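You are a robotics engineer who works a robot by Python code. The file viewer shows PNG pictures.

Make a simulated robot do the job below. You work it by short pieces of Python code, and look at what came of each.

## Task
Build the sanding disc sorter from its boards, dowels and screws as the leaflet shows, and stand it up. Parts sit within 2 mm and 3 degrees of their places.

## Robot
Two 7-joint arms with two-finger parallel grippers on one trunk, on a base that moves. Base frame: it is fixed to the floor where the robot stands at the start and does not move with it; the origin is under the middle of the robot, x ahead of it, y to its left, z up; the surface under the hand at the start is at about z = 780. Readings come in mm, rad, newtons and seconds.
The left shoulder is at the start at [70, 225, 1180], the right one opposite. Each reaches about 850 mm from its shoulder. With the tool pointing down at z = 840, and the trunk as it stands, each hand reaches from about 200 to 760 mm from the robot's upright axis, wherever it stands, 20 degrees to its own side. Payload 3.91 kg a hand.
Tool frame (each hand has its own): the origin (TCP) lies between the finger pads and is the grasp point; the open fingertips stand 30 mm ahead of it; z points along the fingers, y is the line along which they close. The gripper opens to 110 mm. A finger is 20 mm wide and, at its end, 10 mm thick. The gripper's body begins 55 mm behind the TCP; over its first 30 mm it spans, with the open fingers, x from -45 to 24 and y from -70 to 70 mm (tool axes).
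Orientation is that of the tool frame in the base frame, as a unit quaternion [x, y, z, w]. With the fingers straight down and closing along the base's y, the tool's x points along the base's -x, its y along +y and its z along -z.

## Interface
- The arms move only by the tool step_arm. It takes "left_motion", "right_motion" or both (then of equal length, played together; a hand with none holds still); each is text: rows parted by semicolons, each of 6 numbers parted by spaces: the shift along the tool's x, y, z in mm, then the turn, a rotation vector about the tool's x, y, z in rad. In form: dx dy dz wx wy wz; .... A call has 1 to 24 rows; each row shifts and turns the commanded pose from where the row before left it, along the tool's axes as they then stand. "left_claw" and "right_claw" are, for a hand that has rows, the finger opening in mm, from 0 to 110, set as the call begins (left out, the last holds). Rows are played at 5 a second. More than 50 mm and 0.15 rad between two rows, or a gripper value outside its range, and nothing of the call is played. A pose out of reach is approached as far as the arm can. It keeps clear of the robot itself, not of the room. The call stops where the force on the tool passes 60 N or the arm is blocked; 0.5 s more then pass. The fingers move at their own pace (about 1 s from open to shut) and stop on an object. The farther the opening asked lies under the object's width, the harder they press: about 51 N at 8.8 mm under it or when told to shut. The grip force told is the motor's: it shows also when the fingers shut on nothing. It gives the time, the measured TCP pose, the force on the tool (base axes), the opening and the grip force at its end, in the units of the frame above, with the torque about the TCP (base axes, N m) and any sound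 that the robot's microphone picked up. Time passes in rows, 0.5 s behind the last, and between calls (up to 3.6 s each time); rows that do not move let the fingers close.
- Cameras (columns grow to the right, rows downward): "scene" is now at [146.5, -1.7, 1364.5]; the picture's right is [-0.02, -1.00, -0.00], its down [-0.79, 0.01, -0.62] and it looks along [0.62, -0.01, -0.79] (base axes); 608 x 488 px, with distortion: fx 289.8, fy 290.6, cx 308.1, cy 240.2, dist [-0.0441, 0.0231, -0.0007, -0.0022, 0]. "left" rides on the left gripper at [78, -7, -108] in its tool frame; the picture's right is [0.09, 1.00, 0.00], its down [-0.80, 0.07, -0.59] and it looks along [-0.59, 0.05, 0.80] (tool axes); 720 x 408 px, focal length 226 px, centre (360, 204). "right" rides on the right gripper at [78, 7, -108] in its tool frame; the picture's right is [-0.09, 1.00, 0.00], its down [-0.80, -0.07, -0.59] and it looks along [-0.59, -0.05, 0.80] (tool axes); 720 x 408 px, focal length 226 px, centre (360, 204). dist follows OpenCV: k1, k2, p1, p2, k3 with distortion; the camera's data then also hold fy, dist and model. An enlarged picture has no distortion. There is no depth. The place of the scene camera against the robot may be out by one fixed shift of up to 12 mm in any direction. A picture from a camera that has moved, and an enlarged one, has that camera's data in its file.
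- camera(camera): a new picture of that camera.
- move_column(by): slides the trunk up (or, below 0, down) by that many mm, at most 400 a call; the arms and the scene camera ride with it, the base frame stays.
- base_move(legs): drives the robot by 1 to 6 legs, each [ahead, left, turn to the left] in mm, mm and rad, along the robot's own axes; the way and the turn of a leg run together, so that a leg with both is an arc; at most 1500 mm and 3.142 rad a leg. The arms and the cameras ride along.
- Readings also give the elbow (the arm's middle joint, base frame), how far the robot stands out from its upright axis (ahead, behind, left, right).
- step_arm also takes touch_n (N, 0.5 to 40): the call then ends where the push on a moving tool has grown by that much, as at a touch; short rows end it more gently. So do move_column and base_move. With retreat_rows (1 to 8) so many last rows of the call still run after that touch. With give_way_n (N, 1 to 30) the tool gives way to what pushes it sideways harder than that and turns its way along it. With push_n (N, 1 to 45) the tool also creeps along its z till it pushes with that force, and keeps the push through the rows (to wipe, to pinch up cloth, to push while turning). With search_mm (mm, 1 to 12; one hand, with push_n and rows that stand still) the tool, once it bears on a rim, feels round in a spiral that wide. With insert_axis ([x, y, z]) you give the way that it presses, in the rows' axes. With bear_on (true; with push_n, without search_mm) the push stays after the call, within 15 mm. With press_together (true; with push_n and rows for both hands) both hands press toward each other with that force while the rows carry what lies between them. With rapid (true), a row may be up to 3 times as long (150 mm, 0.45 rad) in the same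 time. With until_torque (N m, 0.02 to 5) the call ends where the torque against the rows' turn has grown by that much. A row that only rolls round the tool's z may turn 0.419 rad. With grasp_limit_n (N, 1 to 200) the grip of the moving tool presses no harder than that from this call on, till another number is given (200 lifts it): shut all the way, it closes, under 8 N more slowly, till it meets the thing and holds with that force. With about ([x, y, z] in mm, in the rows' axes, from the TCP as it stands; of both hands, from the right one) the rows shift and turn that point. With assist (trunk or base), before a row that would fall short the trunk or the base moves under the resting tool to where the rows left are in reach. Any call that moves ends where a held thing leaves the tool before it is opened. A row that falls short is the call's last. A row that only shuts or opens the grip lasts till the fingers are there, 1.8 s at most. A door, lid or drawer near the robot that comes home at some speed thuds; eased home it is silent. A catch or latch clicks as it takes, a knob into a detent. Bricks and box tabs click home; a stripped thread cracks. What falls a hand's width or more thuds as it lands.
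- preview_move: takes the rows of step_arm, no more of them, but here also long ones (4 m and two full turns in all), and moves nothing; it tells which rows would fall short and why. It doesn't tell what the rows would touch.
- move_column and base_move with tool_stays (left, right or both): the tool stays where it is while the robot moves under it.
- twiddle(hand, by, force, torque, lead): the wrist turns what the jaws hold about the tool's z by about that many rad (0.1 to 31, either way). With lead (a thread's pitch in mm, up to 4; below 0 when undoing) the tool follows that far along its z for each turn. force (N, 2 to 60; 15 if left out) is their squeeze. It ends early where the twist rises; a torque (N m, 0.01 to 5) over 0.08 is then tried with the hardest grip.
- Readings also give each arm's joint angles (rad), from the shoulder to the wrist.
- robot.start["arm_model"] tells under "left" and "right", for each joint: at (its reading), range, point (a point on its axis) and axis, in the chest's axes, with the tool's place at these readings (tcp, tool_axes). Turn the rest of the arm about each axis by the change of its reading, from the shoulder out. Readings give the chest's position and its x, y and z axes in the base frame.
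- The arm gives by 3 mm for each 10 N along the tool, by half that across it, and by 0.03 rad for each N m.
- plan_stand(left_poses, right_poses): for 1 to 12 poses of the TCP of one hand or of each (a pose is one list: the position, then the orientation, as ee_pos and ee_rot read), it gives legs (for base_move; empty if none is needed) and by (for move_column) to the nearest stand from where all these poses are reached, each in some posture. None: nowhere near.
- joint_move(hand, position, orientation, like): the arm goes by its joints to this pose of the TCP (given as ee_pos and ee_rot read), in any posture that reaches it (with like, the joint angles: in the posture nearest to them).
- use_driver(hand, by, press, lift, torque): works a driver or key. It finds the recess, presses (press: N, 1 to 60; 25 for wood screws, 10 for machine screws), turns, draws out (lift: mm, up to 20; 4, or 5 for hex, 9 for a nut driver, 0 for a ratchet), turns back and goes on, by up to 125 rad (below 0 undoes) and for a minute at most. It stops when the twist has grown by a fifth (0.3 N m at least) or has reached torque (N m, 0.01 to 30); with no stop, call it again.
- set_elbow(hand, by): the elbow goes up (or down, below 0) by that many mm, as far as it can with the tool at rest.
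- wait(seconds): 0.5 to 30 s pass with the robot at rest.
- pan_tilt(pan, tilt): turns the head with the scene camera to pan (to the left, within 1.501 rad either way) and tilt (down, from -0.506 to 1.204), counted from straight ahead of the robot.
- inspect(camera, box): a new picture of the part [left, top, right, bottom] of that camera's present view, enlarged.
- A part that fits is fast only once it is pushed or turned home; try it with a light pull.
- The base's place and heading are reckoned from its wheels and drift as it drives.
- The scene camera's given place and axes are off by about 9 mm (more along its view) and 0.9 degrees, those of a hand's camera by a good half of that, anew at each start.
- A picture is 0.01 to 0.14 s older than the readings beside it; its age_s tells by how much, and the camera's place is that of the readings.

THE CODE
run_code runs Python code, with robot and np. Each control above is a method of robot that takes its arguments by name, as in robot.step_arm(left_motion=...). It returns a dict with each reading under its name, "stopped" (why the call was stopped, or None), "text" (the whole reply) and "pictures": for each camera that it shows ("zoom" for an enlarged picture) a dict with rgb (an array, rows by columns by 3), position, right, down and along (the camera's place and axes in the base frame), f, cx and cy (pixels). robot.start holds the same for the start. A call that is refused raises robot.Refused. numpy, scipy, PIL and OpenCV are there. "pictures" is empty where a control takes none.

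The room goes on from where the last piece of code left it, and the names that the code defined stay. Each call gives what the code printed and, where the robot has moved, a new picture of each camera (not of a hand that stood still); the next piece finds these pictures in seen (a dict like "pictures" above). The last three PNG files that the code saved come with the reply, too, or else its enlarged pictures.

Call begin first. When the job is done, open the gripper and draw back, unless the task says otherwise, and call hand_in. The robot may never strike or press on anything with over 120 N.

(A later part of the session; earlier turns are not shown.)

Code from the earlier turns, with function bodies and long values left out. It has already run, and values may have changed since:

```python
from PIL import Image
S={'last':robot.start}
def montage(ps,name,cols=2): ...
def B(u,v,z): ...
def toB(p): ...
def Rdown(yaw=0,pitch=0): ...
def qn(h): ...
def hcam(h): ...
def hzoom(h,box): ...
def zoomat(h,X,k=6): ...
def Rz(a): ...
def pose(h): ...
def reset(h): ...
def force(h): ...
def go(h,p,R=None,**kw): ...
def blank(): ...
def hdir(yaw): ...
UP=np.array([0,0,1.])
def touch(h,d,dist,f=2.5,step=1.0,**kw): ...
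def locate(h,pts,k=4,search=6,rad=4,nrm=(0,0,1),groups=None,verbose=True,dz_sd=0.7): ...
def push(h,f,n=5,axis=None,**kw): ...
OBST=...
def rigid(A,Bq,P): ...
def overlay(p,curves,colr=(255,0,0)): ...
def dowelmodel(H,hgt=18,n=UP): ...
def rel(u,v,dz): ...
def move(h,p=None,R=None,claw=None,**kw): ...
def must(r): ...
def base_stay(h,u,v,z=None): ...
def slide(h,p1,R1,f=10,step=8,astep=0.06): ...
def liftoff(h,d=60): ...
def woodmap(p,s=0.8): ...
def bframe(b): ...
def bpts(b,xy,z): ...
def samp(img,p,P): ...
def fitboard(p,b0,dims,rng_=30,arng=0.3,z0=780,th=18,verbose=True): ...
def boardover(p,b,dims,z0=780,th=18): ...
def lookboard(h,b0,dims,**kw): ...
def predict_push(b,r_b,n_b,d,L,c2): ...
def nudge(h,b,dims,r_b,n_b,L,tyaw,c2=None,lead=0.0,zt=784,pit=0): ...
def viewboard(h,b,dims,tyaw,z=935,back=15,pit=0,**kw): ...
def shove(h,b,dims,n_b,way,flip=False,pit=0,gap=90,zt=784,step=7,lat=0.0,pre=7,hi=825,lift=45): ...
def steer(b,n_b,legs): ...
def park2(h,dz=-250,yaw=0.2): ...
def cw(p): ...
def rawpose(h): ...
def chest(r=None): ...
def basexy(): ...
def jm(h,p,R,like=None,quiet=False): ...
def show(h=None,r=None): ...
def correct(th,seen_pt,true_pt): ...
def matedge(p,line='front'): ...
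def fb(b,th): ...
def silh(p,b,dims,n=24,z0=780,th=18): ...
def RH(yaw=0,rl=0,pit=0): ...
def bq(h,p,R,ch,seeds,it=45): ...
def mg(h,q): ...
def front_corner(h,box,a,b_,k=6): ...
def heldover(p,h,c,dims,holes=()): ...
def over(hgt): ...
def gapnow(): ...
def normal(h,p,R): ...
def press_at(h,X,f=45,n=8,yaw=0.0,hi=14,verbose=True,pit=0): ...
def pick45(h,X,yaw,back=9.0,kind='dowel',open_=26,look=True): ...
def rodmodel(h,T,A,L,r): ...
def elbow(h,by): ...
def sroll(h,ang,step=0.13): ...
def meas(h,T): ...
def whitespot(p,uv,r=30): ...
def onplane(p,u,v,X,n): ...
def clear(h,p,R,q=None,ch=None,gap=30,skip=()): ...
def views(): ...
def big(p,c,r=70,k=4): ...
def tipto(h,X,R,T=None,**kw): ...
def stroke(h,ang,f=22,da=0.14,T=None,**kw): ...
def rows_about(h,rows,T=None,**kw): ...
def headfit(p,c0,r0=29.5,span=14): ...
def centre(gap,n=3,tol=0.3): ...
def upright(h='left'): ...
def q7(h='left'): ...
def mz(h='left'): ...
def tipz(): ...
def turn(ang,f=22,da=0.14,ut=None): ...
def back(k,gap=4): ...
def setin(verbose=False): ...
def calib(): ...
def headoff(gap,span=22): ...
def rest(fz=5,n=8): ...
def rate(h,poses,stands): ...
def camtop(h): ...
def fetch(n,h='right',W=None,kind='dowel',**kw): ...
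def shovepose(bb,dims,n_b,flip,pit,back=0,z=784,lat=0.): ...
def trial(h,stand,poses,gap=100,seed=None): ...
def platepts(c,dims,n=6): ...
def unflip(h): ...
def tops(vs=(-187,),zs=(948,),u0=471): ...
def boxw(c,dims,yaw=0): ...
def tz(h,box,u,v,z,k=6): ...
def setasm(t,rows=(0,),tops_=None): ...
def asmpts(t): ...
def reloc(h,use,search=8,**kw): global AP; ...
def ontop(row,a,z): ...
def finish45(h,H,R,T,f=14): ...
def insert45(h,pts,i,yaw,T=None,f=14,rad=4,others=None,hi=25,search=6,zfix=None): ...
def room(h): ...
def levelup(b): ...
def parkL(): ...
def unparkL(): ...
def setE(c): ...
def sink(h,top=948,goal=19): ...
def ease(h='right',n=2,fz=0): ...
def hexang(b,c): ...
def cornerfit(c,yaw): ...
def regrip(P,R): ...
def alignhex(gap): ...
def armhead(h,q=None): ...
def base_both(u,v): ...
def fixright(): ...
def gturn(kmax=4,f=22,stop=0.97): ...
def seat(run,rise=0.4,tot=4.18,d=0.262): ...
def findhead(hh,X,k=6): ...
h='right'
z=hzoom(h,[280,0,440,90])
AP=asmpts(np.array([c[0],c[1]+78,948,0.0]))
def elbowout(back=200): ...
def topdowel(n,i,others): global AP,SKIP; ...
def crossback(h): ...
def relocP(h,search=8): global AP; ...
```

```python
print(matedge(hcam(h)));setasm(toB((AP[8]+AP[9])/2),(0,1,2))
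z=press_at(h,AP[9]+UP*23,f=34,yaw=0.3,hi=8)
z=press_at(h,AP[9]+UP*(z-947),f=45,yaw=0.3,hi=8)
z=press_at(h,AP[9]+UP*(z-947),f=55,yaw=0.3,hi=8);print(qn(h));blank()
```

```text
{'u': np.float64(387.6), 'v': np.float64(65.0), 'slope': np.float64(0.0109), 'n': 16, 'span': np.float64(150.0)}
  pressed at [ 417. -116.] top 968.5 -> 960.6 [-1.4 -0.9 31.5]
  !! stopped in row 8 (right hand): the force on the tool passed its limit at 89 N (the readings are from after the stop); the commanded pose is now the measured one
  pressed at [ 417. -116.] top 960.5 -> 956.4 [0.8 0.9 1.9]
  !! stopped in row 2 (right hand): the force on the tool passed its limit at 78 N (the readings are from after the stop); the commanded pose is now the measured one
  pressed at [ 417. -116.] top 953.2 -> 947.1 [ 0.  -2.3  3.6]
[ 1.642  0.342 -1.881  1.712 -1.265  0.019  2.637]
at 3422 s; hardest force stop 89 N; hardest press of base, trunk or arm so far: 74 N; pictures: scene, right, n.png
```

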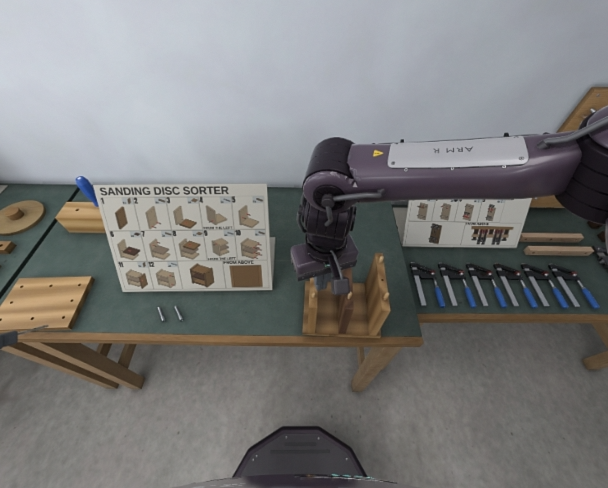

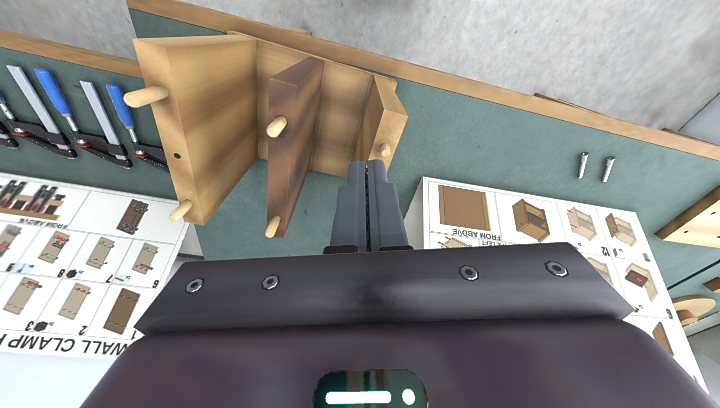

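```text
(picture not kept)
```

```python
show(h)
must(go(h,B(440,-175,1060),Rdown(0.3,0.2),claw=80));relocP(h,search=14)
print(matedge(hcam(h)))
must(go(h,B(420,-130,1015),Rdown(0.4,0.9),claw=80,quiet=True));relocP(h,search=6)
montage([overlay(zoomat(h,AP[9]+UP*6),dowelmodel(AP[9],12)),zoomat(h,AP[9]+UP*6),hcam(h)],'m.png');blank()
```

```text
right p [ 419.4 -116.2 1013.1] z [ 0.007  0.012 -1.   ] y [-0.291  0.957  0.01 ] F [ 0.1 -0.2 -0.2] M [-0.02  0.01  0.  ] gap 0.0 0.0
right p [ 440.7 -173.9 1061.3] z [ 0.189  0.057 -0.98 ] y [-0.292  0.957 -0.   ] F [ 0.   0.  -0.7] M [0.03 0.01 0.02] gap 79.7 0.0
  holes [0] shift [-2.82 11.7   0.  ] yaw 0.0000 rms 0.00 r [2.4]
  work at [ 462.4 -182.3  797.5] yaw 0.0005
{'u': np.float64(387.2), 'v': np.float64(75.0), 'slope': np.float64(0.0109), 'n': 20, 'span': np.float64(190.0)}
  holes [0] shift [ 1.03  0.15 -0.  ] yaw 0.0000 rms 0.00 r [2.41]
  work at [ 463.5 -182.1  797.5] yaw 0.0005
at 3426 s; hardest press of base, trunk or arm so far: 74 N; pictures: scene, right, m.png, n.png
```

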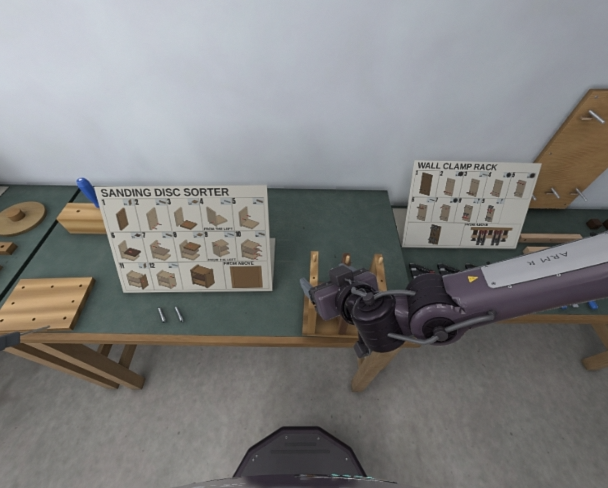

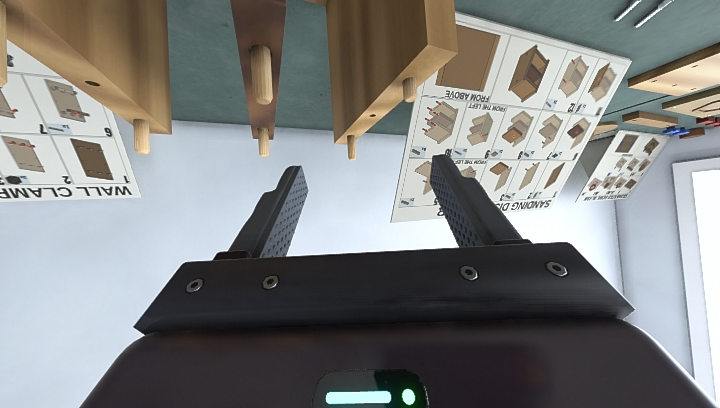

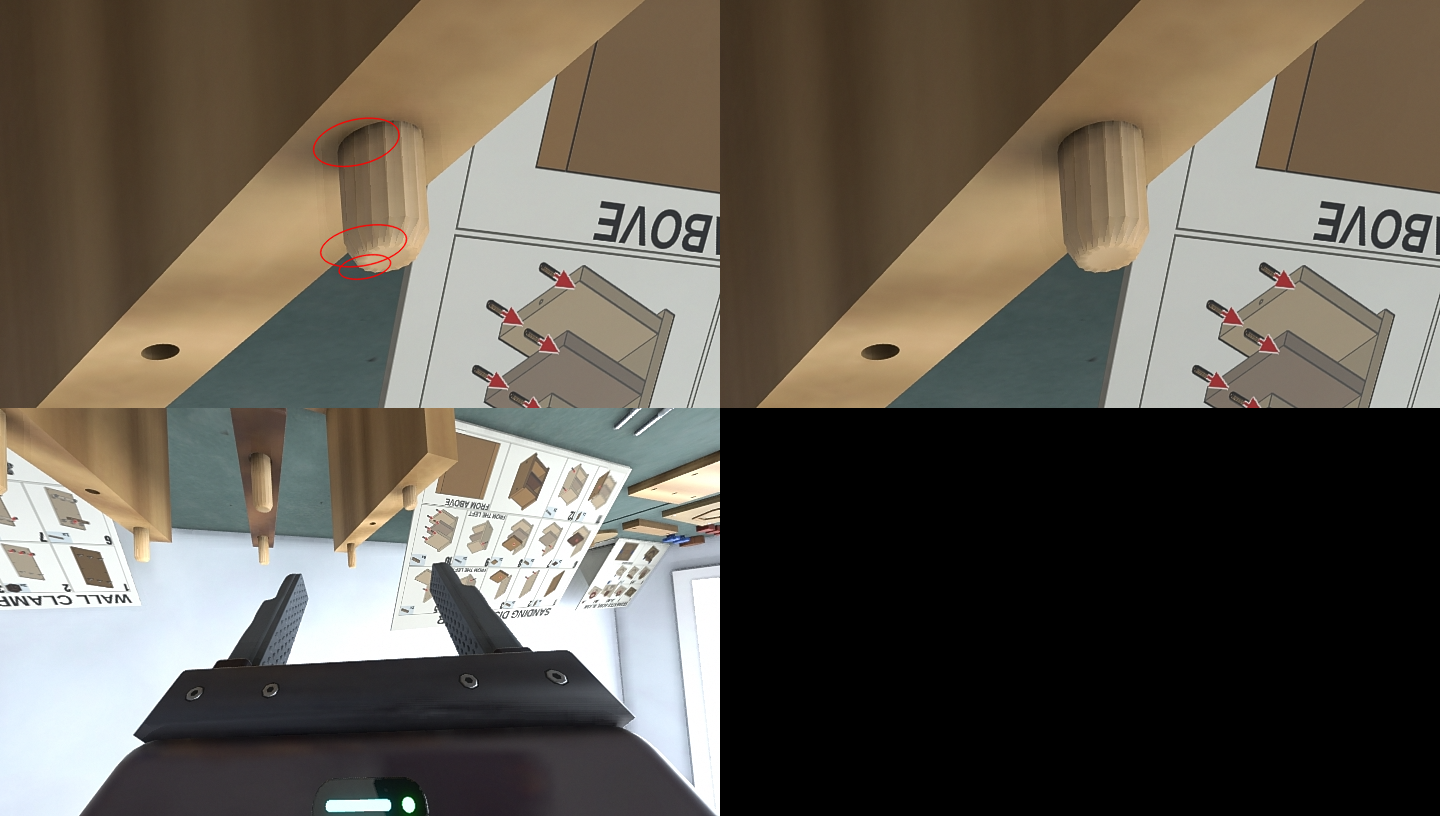

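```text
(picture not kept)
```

```python
must(go(h,B(455,-182,1065),Rdown(0.2,0.1),claw=90,quiet=True))
pil=(AP[8]+AP[9])/2;AP=(AP-pil)@Rz(-0.05).T+pil
relocP(h,search=10);relocP(h,search=4);setasm(toB((AP[8]+AP[9])/2),(0,1,2))
p=hcam(h);L=sum([dowelmodel(AP[i],12 if i==9 else 21) for i in range(8,14)],[])
montage([overlay(hzoom(h,[220,0,500,159]),L),overlay(hzoom(h,[220,70,500,229]),L)],'m.png');blank()
```

```text
holes [0, 1] shift [-1.06 -1.08  0.  ] yaw -0.0002 rms 0.01 r [2.41, 2.43]
  work at [ 458.5 -183.1  797.5] yaw -0.0497
  holes [0, 1] shift [0. 0. 0.] yaw -0.0000 rms 0.00 r [2.41, 2.43]
  work at [ 458.5 -183.1  797.5] yaw -0.0497
at 3428 s; hardest press of base, trunk or arm so far: 74 N; pictures: scene, right, m.png, n.png
```

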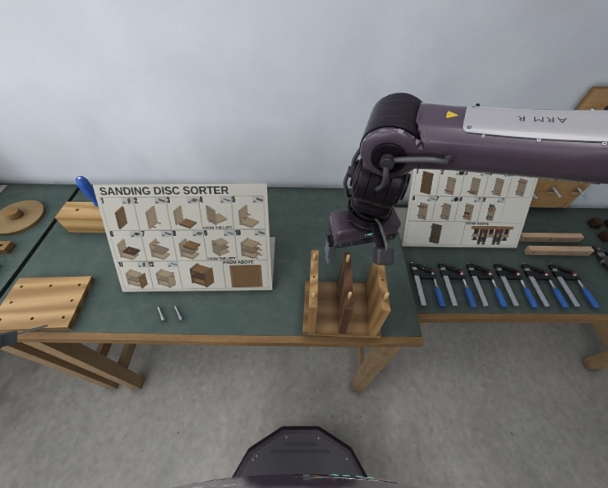

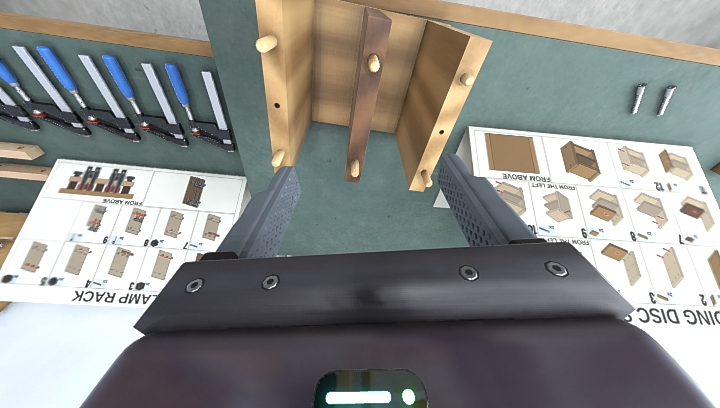

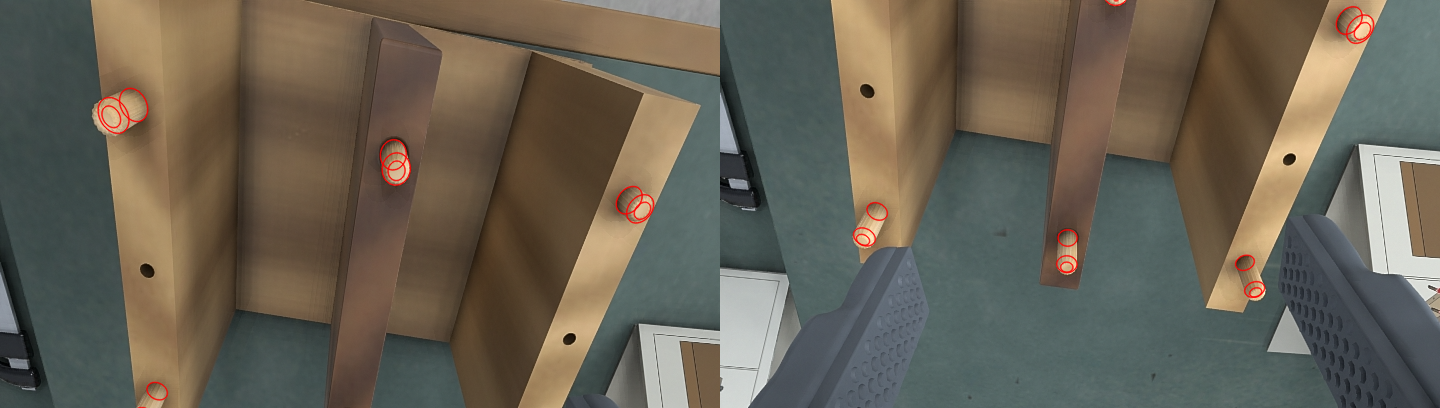

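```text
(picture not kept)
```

```python
def pressdowel(i,top=26,f=34,yaw=0.2):
    R=Rdown(yaw,0);H=AP[i];go(h,H+UP*(30+top+10),R,claw=0,quiet=True,tail=2)
    move(h,H+UP*(30+top+2),R,quiet=True,contact=True)
    r=touch(h,-UP,18,f=2.5);t0=pose(h)[0][2]-30-948;log=[t0]
    for k in range(4):
        r=push(h,f,4 if k==0 else 2);t=rawpose(h)[0][2]-30-948;log.append(t);F=force(h)
        if r['stopped'] or t<12.4 or np.hypot(F[0],F[1])>8 or (k and log[-2]-t<0.25): break
    print('  dowel',i,np.round(log,1),F.round(1))
    move(h,pose(h)[0]+UP*45,contact=True,step=12,tail=1,quiet=True);reset(h)
for i in (8,11,10,13,12):
    pressdowel(i)
    must(go(h,np.r_[((AP[1]+AP[6])/2)[:2],1062],Rdown(0.2,0.1),claw=90,quiet=True));relocP(h,search=6)
blank()
```

```text
dowel 8 [22.7 15.3 14.3 13.4 12.2] [-0.1 -2.1 32.8]
  holes [0, 1] shift [0.03 0.79 0.13] yaw 0.0039 rms 0.27 r [2.41, 2.44]
  work at [ 458.6 -182.3  797.6] yaw -0.0458
  dowel 11 [22.1 15.3 15.  13.1 12.8] [-0.5 -1.6 33.7]
  holes [0, 1] shift [ 0.04 -0.47 -0.12] yaw -0.0001 rms 0.23 r [2.41, 2.43]
  work at [ 458.6 -182.8  797.5] yaw -0.0459
  dowel 10 [21.9 16.2 13.8 12.1] [-2.7  1.4 29.7]
  holes [0, 1] shift [-0.48  1.08 -0.5 ] yaw -0.0016 rms 1.00 r [2.39, 2.42]
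  work at [ 458.1 -181.7  797. ] yaw -0.0475
  dowel 13 [25.2 17.5 14.5 12.7 12.5] [ 0.4 -0.5 35.7]
  holes [0, 1] shift [ 0.15 -0.31  0.33] yaw 0.0007 rms 0.65 r [2.42, 2.44]
  work at [ 458.3 -182.   797.3] yaw -0.0468
  dowel 12 [21.1 15.2 13.3 11.9] [-1.9  1.1 31.8]
  holes [0, 1] shift [-0.33 -0.38 -0.01] yaw -0.0027 rms 0.03 r [2.41, 2.44]
  work at [ 457.9 -182.4  797.3] yaw -0.0495
at 3483 s; hardest press of base, trunk or arm so far: 74 N; pictures: scene, right, n.png
```

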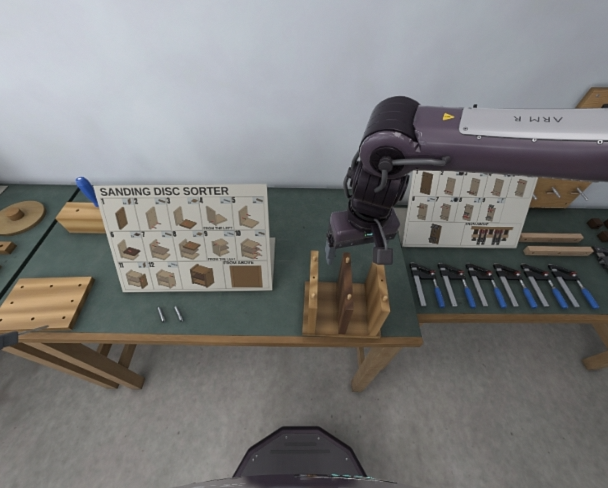

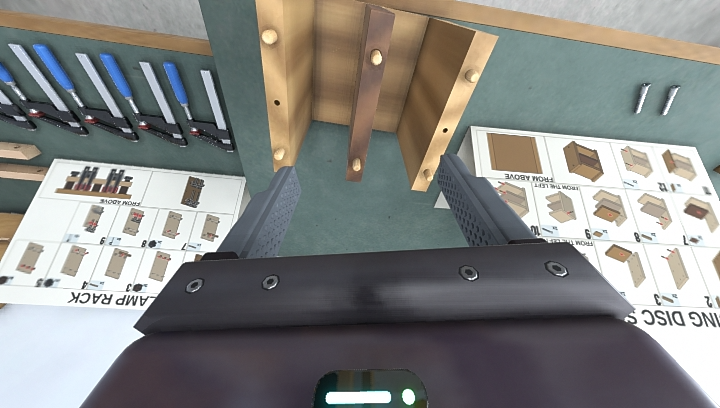

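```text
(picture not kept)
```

```python
c=toB((AP[1]+AP[6])/2);d=toB(AP[1]-AP[6]);ya=np.arctan2(d[1],d[0]);OBST['dow']=((c[0]-55,c[1]-85,948),(c[0]+55,c[1]+85,961))
base_stay(h,-115,-80)
must(go(h,B(385,c[1]+10,1040),Rdown(0.15,1.15),claw=80,quiet=True));print(qn(h))
relocP(h,search=6)
L=sum([dowelmodel(AP[i],12) for i in range(8,14)],[])
montage([overlay(zoomat(h,(AP[8+2*k]+AP[9+2*k])/2+UP*6,4),L) for k in range(3)],'m.png');blank()
```

```text
base [-113.326  -78.864   -0.001] hand [ 460. -183. 1061.]
[ 1.618  0.586 -2.553  2.101  0.747 -1.185  1.562]
  holes [0, 1] shift [ 0.98 -0.11  0.45] yaw 0.0054 rms 0.67 r [2.39, 2.44]
  work at [ 458.9 -182.5  797.8] yaw -0.0441
at 3489 s; hardest press of base, trunk or arm so far: 74 N; pictures: scene, right, left, m.png, n.png
```

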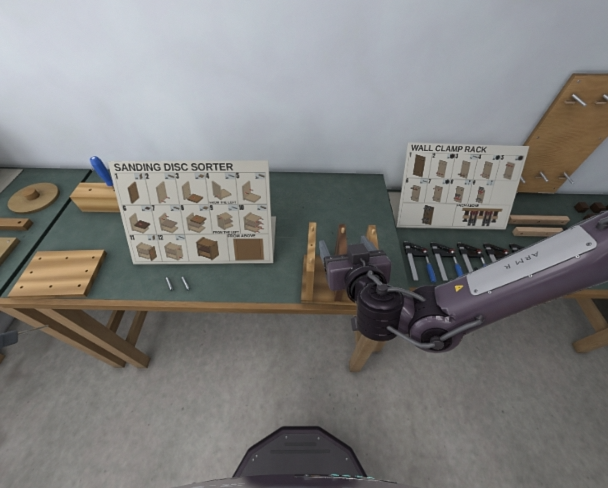

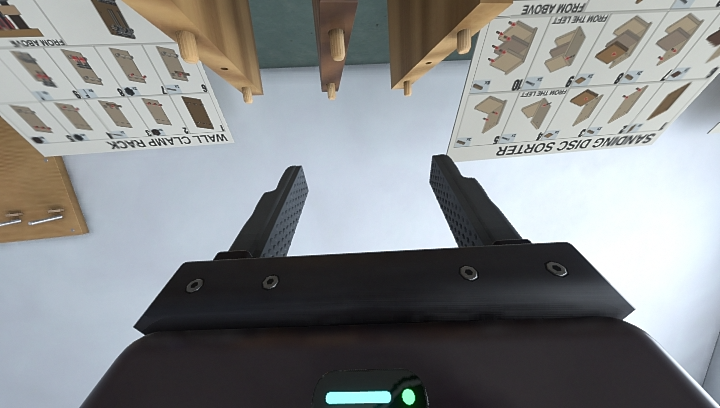

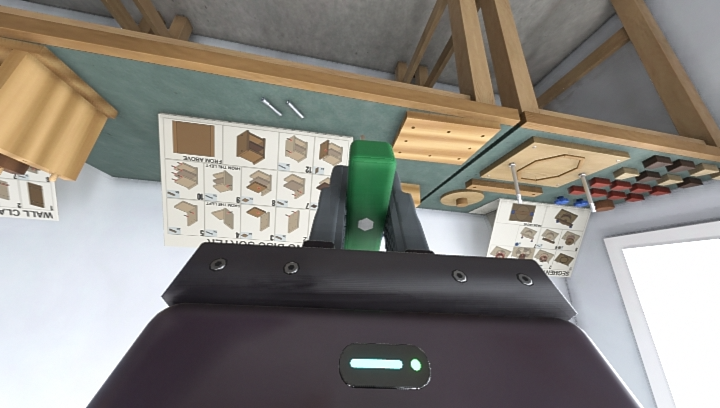

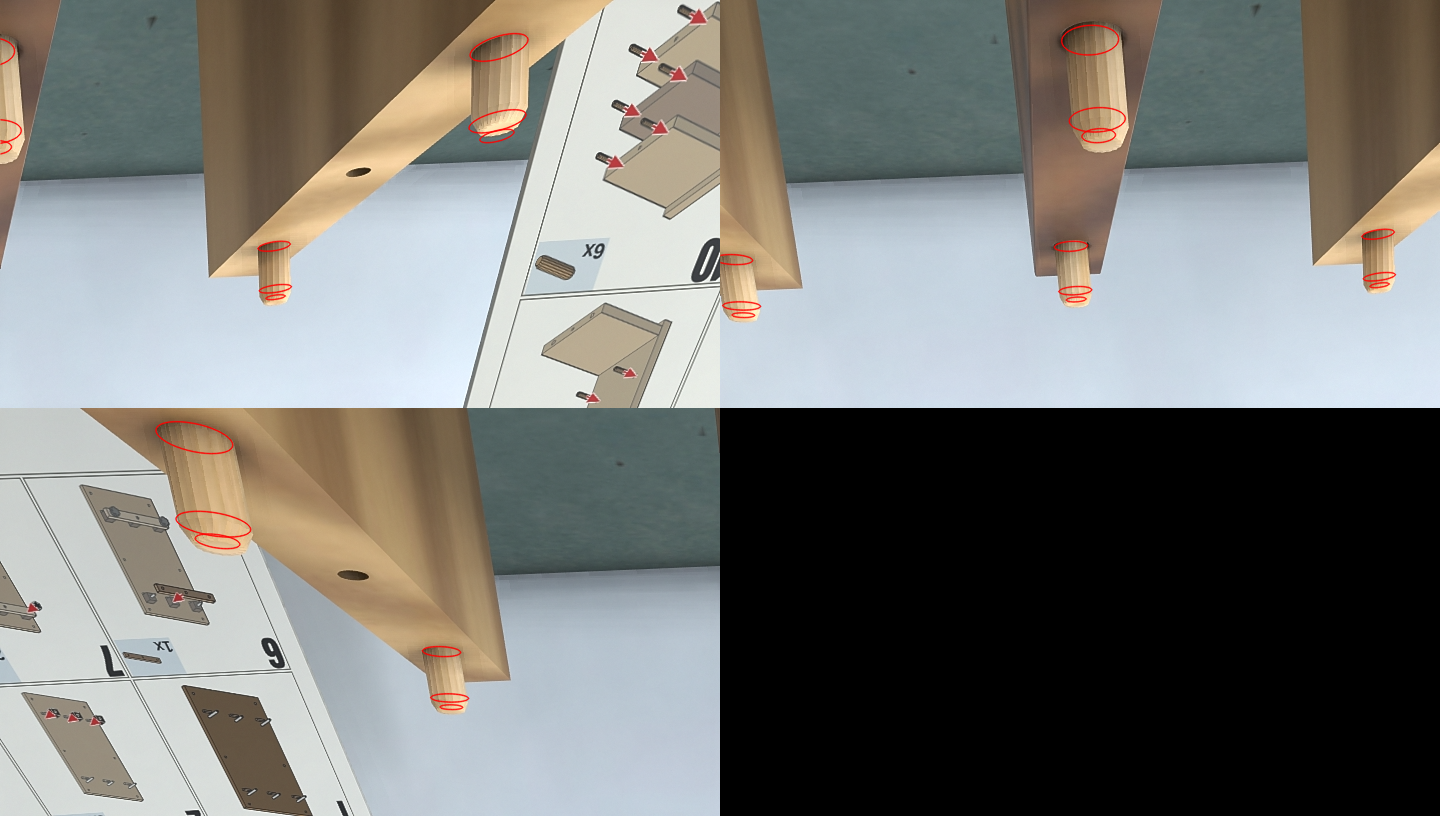

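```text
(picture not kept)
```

```python
def pressdowel(i,top=14,f=37,yaw=0.2):
    R=Rdown(yaw,0);H=AP[i];go(h,H+UP*(30+top+10),R,claw=0,quiet=True,tail=2)
    move(h,H+UP*(30+top+2),R,quiet=True,contact=True)
    r=touch(h,-UP,8,f=2.5);t0=pose(h)[0][2]-30-948;log=[t0]
    for k in range(3):
        r=push(h,f,5 if k==0 else 3);t=rawpose(h)[0][2]-30-948;log.append(t);F=force(h)
        if r['stopped'] or t<11.0 or np.hypot(F[0],F[1])>8 or (k and log[-2]-t<0.2): break
    print('  dowel',i,np.round(log,1),F.round(1))
    move(h,pose(h)[0]+UP*45,contact=True,step=12,tail=1,quiet=True);reset(h)
must(move(h,B(440,-180,1062),Rdown(0.3,0.5),quiet=True));print(qn(h))
base_stay(h,-30,-70);print(qn(h))
def above(): must(go(h,np.r_[((AP[1]+AP[6])/2)[:2],1062],Rdown(0.2,0.1),claw=90,quiet=True));relocP(h,search=6)
above()
for i in (8,11,10,13,12):
    pressdowel(i);above()
blank()
```

```text
[ 1.389  0.702 -1.497  1.791 -1.161 -0.482  2.231]
base [-31.627 -74.351  -0.001] hand [ 439. -181. 1064.]
[ 1.37   0.827 -1.51   2.11  -1.239 -0.567  2.431]
  holes [0, 1] shift [-0.66 -0.67  0.34] yaw -0.0061 rms 0.67 r [2.41, 2.44]
  work at [ 458.3 -183.2  798.1] yaw -0.0502
  (close: {'dow': 11, 'brd1': 24, 'brd2': 50} )
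  dowel 8 [12.2 11.4 10.8] [ 1.7  0.1 35.5]
  holes [0, 1] shift [ 0.55  0.91 -0.1 ] yaw 0.0012 rms 0.20 r [2.4, 2.43]
  work at [ 458.8 -182.3  798. ] yaw -0.0490
  (close: {'brd2': 23, 'dow': 10, 'brd1': 55} )
  dowel 11 [12.8 10.2] [ 0.9  0.7 32. ]
  holes [0, 1] shift [-1.22 -0.72 -0.02] yaw -0.0006 rms 0.04 r [2.4, 2.43]
  work at [ 457.6 -183.   798. ] yaw -0.0497
  (close: {'brd2': 23, 'dow': 10, 'brd3': 56} )
Traceback (most recent call last):
  File "code242", line 3, in pressdowel
    move(h,H+UP*(30+top+2),R,quiet=True,contact=True)
    ~~~~^^^^^^^^^^^^^^^^^^^^^^^^^^^^^^^^^^^^^^^^^^^^^
  File "code42", line 19, in move
    if np.linalg.norm(p-p0)>8 or np.linalg.norm(R-R0)>0.05: guard(h,p,R,claw)
                                                            ~~~~~^^^^^^^^^^^^
  File "code49", line 4, in guard
    _guard(h,p,R,claw,rv)
    ~~~~~~^^^^^^^^^^^^^^^
  File "code42", line 15, in guard
    if w and min(w.values())<4: raise Exception('path too close: %s to %s'%(w,toB(p).round()))
                                ^^^^^^^^^^^^^^^^^^^^^^^^^^^^^^^^^^^^^^^^^^^^^^^^^^^^^^^^^^^^^^
Exception: path too close: {'brd1': 57, 'brd2': 15, 'brd3': 53, 'dow': 2} to [ 506. -185.  994.]
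at 3516 s; hardest press of base, trunk or arm so far: 74 N; pictures: scene, right, left, 3995_zoom.png, 4007_zoom.png, 4008_zoom.png
```

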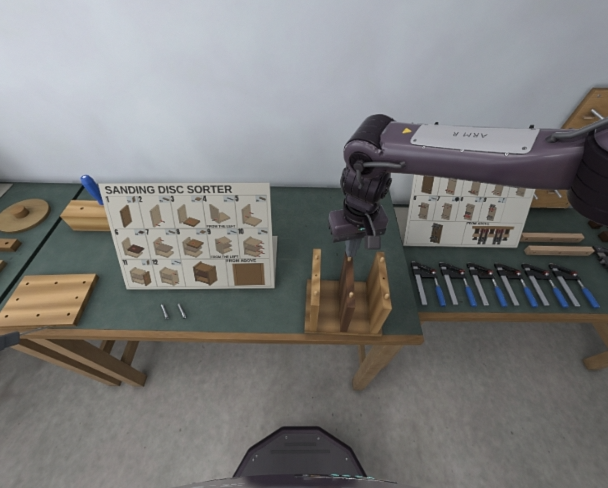

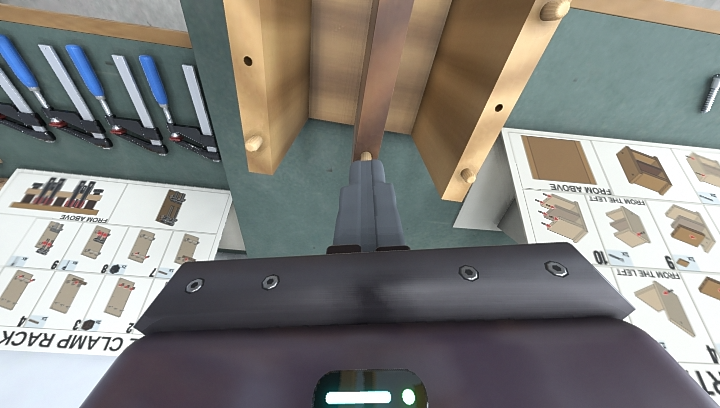

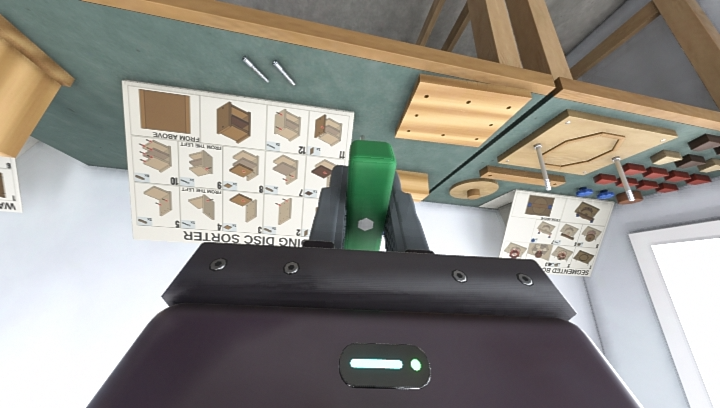

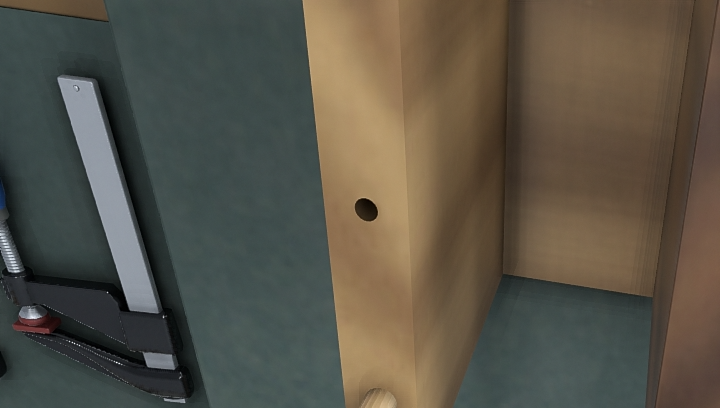

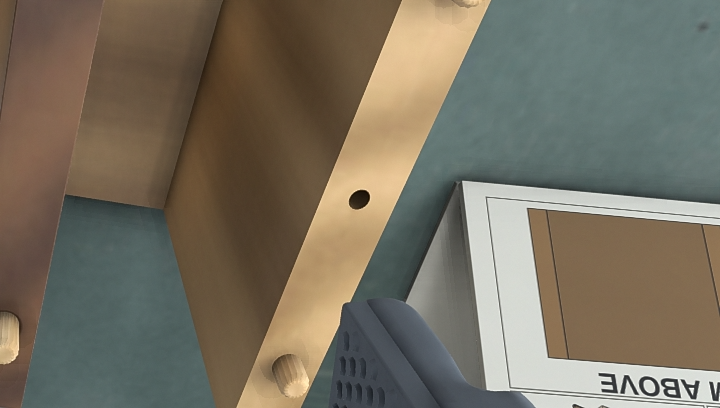

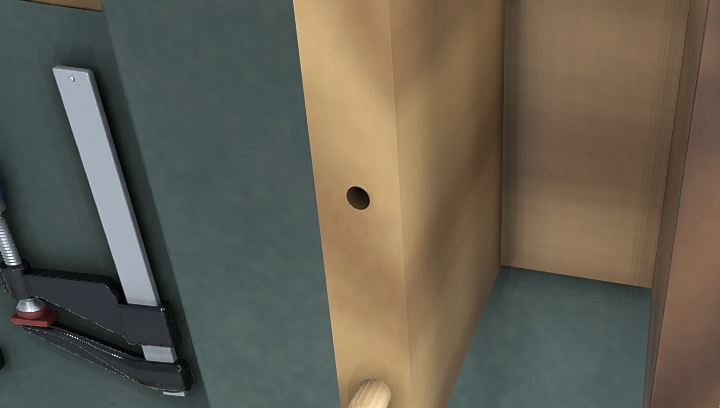

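```python
def lowview():
    c=toB((AP[1]+AP[6])/2)
    must(move(h,B(460,c[1],1050),Rdown(0.2,0.3),claw=90,quiet=True))
    must(go(h,B(440,c[1],1035),Rdown(0.15,1.05),claw=90,quiet=True));relocP(h,search=6)
    L=sum([dowelmodel(AP[i],12) for i in range(8,14)],[])
    return [overlay(zoomat(h,AP[i]+UP*6,6),L)[:, 200:520] for i in (8,10,12,9,11,13)]
montage(lowview(),'m.png',3);print(qn(h));blank()
```

```text
holes [0, 1] shift [0.92 0.8  0.41] yaw -0.0004 rms 0.59 r [2.43, 2.48]
  work at [ 458.5 -182.2  798.4] yaw -0.0501
[ 1.651  0.696 -2.564  2.192  0.543 -1.145  1.679]
at 3520 s; hardest press of base, trunk or arm so far: 74 N; pictures: scene, right, m.png, n.png
```

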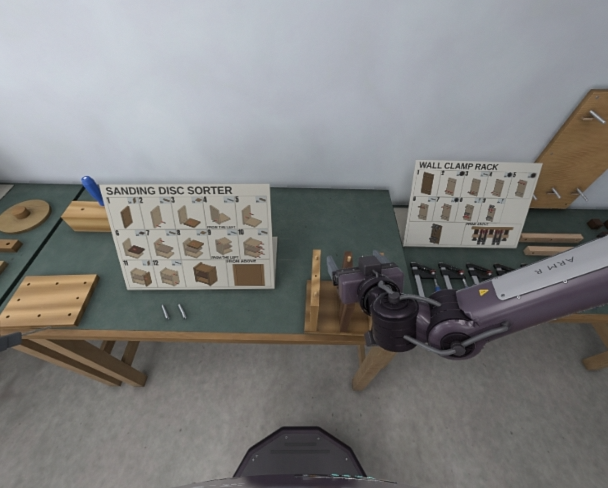

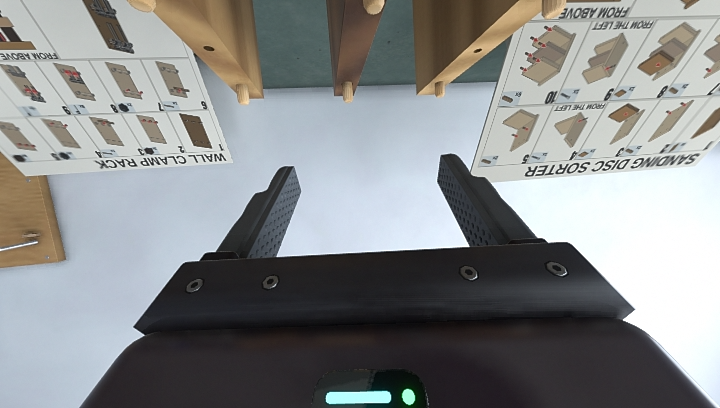

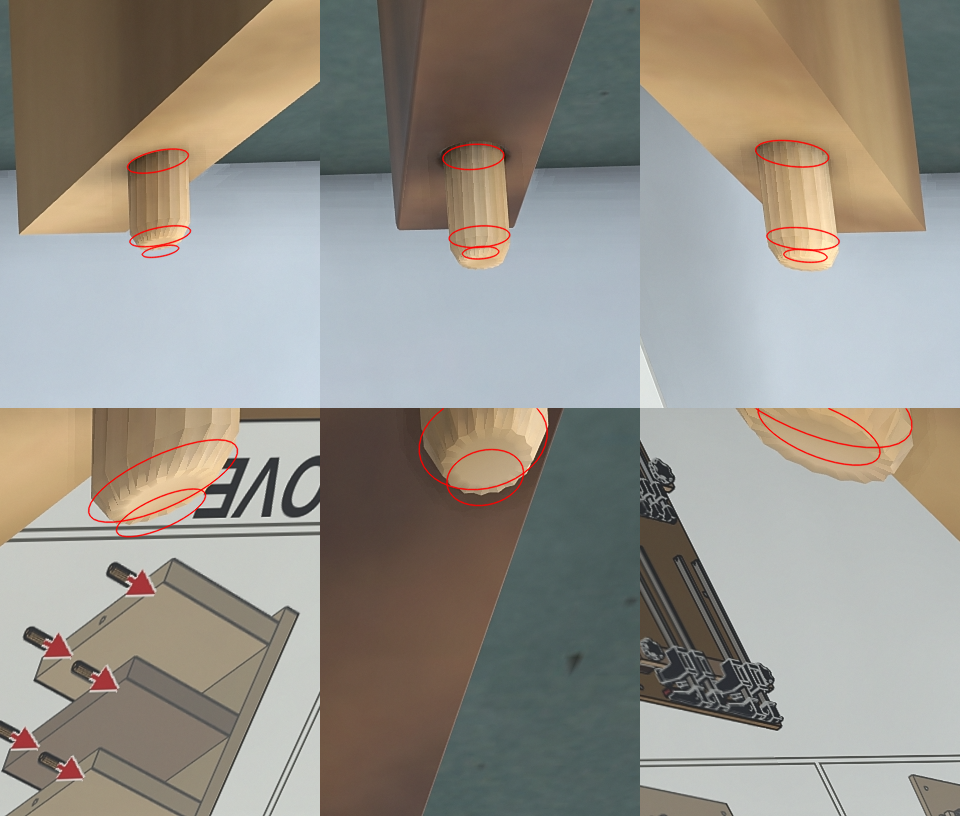

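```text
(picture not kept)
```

```python
dow=OBST.pop('dow')
must(move(h,B(450,-180,1062),Rdown(0.3,0.5),quiet=True));above()
for i in (10,13,12):
    pressdowel(i);above()
OBST['dow']=dow
c=toB((AP[1]+AP[6])/2)
base_stay(h,-115,-80)
must(go(h,B(395,c[1]+10,1040),Rdown(0.15,1.15),claw=80,quiet=True));relocP(h,search=6)
L=sum([dowelmodel(AP[i],11) for i in range(8,14)],[])
montage([overlay(zoomat(h,AP[i]+UP*6,6),L)[:, 200:520] for i in (8,10,12,9,11,13)],'m.png',3);blank()
```

```text
holes [0, 1] shift [-0.12 -0.33 -0.09] yaw 0.0022 rms 0.18 r [2.41, 2.43]
  work at [ 458.4 -182.5  798.3] yaw -0.0479
  dowel 10 [13.9 10.6] [-1.   1.5 36. ]
  holes [0, 1] shift [ 0.63 -0.6  -0.23] yaw -0.0007 rms 0.46 r [2.4, 2.43]
  work at [ 459.  -183.1  798.1] yaw -0.0486
  dowel 13 [11.4 10.7] [ 0.4 -4.  31.9]
  holes [0, 1] shift [ 0.16  0.14 -0.03] yaw -0.0012 rms 0.07 r [2.41, 2.43]
  work at [ 459.2 -183.   798. ] yaw -0.0499
  dowel 12 [12.5 10.7] [-0.5 -2.5 37.4]
  holes [0, 1] shift [-0.88  0.39 -0.06] yaw -0.0008 rms 0.11 r [2.41, 2.43]
  work at [ 458.3 -182.6  798. ] yaw -0.0507
base [-115.606  -77.312    0.003] hand [ 459. -184. 1063.]
  holes [0, 1] shift [-0.35 -0.71 -0.15] yaw 0.0020 rms 0.22 r [2.38, 2.44]
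  work at [ 458.  -183.3  797.8] yaw -0.0487
at 3555 s; hardest press of base, trunk or arm so far: 74 N; pictures: scene, right, left, m.png, n.png
```

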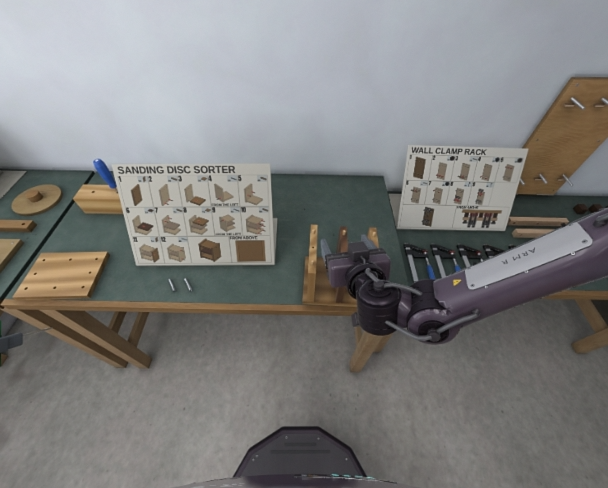

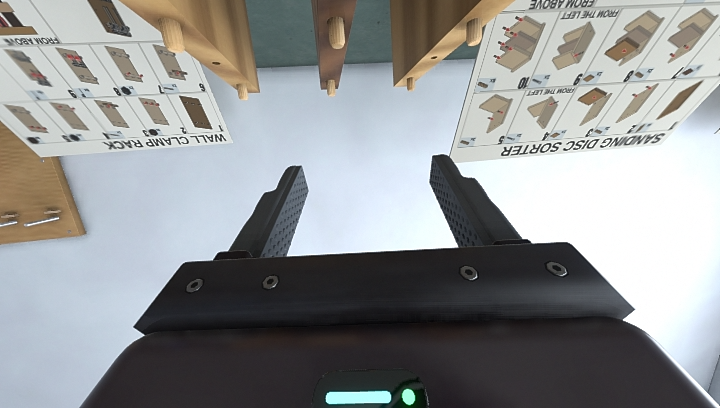

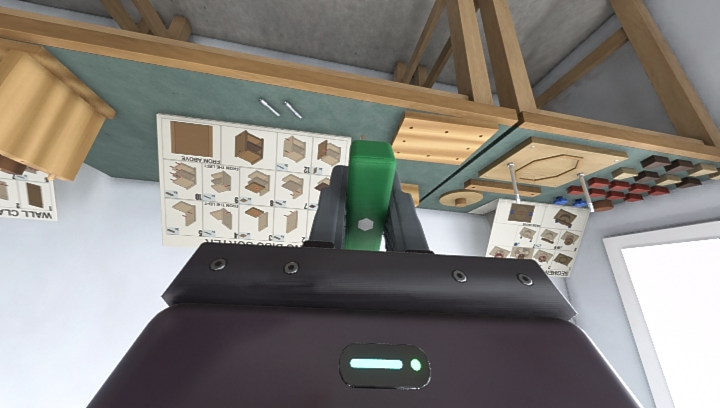

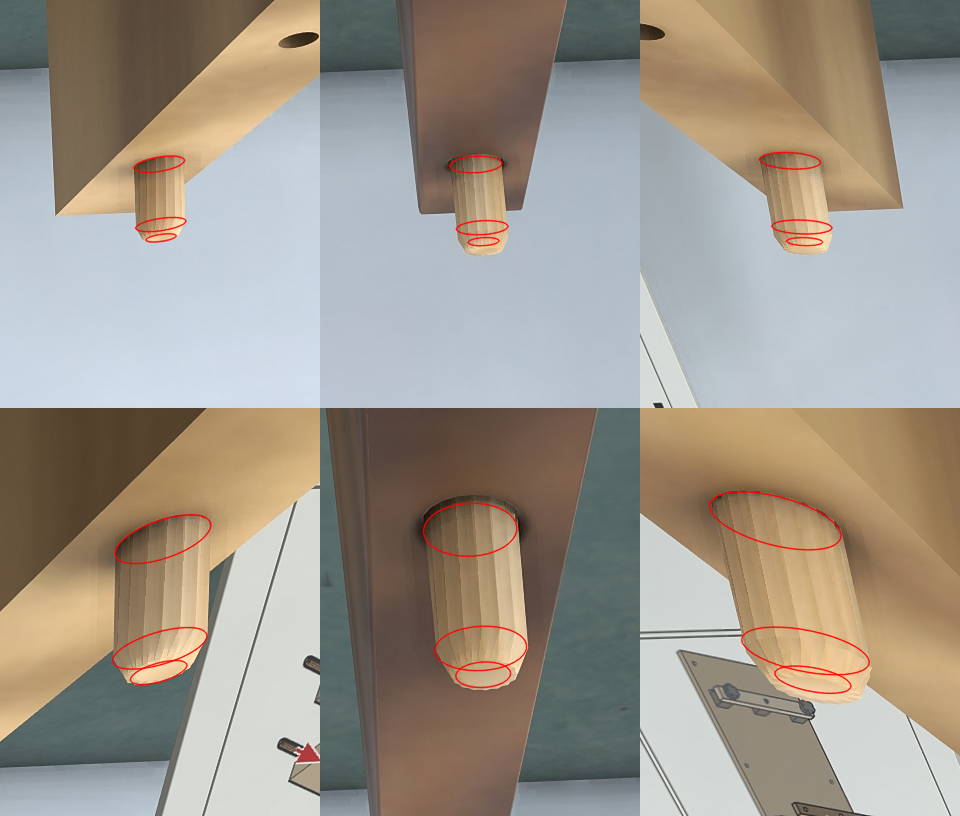

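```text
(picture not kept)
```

```python
def pressdowel(i,top=13,f=38,yaw=0.2):
    R=Rdown(yaw,0);H=AP[i];go(h,H+UP*(30+top+10),R,claw=0,quiet=True,tail=2)
    move(h,H+UP*(30+top+2),R,quiet=True,contact=True)
    r=touch(h,-UP,8,f=2.5);t0=pose(h)[0][2]-30-948;log=[t0]
    for k in range(3):
        r=push(h,f,5 if k==0 else 3);t=rawpose(h)[0][2]-30-948;log.append(t);F=force(h)
        if r['stopped'] or t<9.0 or np.hypot(F[0],F[1])>8: break
    print('  dowel',i,np.round(log,1),F.round(1))
    move(h,pose(h)[0]+UP*45,contact=True,step=12,tail=1,quiet=True);reset(h)
dow=OBST.pop('dow')
must(move(h,B(440,-180,1062),Rdown(0.3,0.5),quiet=True));base_stay(h,-30,-70);above()
for i in (10,13,12):
    pressdowel(i);above()
OBST['dow']=dow
c=toB((AP[1]+AP[6])/2)
base_stay(h,-115,-80)
must(go(h,B(395,c[1]+10,1040),Rdown(0.15,1.15),claw=80,quiet=True));relocP(h,search=6)
L=sum([dowelmodel(AP[i],11) for i in range(8,14)],[])
montage([overlay(zoomat(h,AP[i]+UP*6,6),L)[:, 200:520] for i in (8,10,12,9,11,13)],'m.png',3);blank()
```

```text
base [-27.274 -69.417   0.001] hand [ 442. -178. 1060.]
  holes [0, 1] shift [ 0.3   0.84 -0.32] yaw -0.0041 rms 0.64 r [2.4, 2.42]
  work at [ 458.2 -182.4  797.5] yaw -0.0529
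  dowel 10 [12.2 10.2 11.2  9.6] [-1.3  0.2 37. ]
  holes [0, 1] shift [ 0.29 -0.72  0.15] yaw -0.0010 rms 0.30 r [2.41, 2.43]
  work at [ 458.5 -183.2  797.7] yaw -0.0539
  dowel 13 [10.9  9.9  9.1  9.4] [-1.9 -2.3 41.8]
  holes [0, 1] shift [ 0.21 -0.06  0.27] yaw 0.0036 rms 0.53 r [2.42, 2.44]
  work at [ 458.7 -183.2  797.9] yaw -0.0503
  dowel 12 [10.4  9.6  9.6  9.2] [-0.1 -2.3 39.7]
  holes [0, 1] shift [-0.71  0.51  0.55] yaw -0.0001 rms 1.08 r [2.43, 2.45]
  work at [ 458.  -182.7  798.5] yaw -0.0504
base [-113.806  -79.48    -0.004] hand [ 459. -182. 1060.]
  holes [0, 1] shift [-0.64 -0.08 -1.03] yaw -0.0015 rms 1.51 r [2.34, 2.38]
  work at [ 457.4 -182.8  797.4] yaw -0.0519
at 3601 s; hardest press of base, trunk or arm so far: 74 N; pictures: scene, m.png, n.png
```

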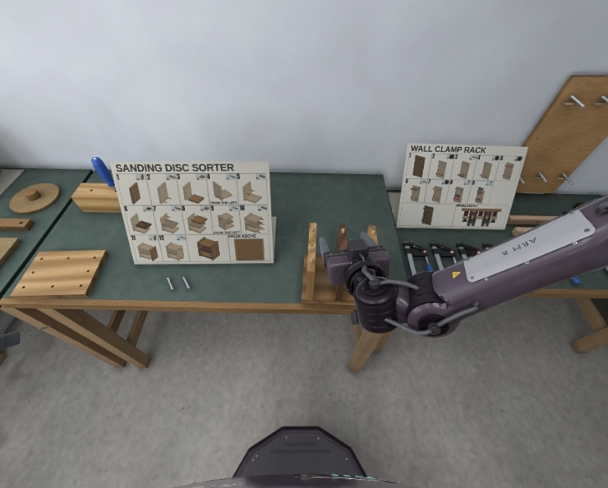

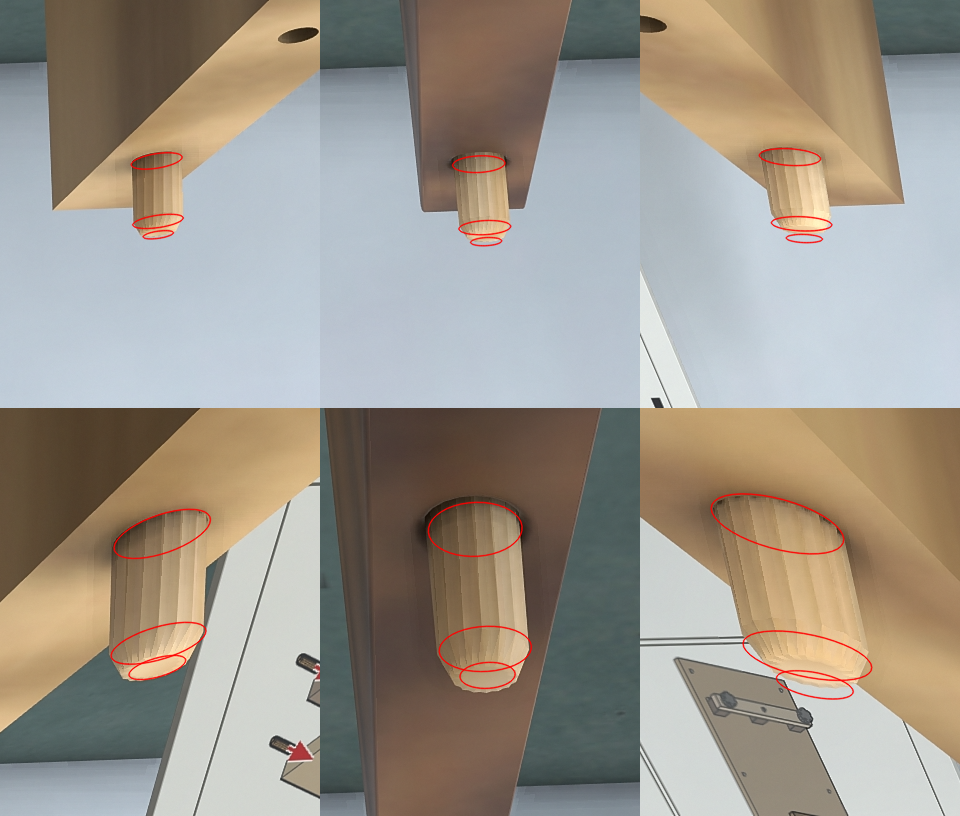

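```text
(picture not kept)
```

```python
c=toB((AP[1]+AP[6])/2);d=toB(AP[1]-AP[6]);ya=np.arctan2(d[1],d[0]);R=RH(ya,np.pi);C0=B(c[0],c[1],873)
must(move(h,B(325,c[1]+6,980),RH(ya,np.pi,0.15),claw=44,quiet=True));print(qn(h))
must(go(h,C0-hdir(ya)*135,R))
z=hzoom(h,[300,0,420,68]);L=heldover(None,h,pose(h)[1].T@(C0-pose(h)[0]),(150,18,150));im=overlay(z,L)
SKIP={'green','brd1','brd2','brd3','dow'}
r=move(h,C0-hdir(ya)*38,R,step=10,touch_n=5,tail=1);print(r['stopped'])
Image.fromarray(im).save('m.png')
```

```text
[-0.099  0.443 -1.084  1.838  1.136 -0.18   0.215]
right p [ 324.3 -175.5  873.4] z [ 0.999 -0.047  0.   ] y [ 0.047  0.999 -0.003] F [-1.1 -0.5 -0.5] M [0.01 0.   0.  ] gap 44.5 0.1
right p [ 419.  -180.7  871.9] z [ 0.999 -0.052 -0.002] y [0.052 0.999 0.004] F [ 0.2  0.5 -0.5] M [-0.01  0.02  0.04] gap 44.5 0.0
None
at 3610 s; hardest press of base, trunk or arm so far: 74 N; pictures: scene, right, m.png
```

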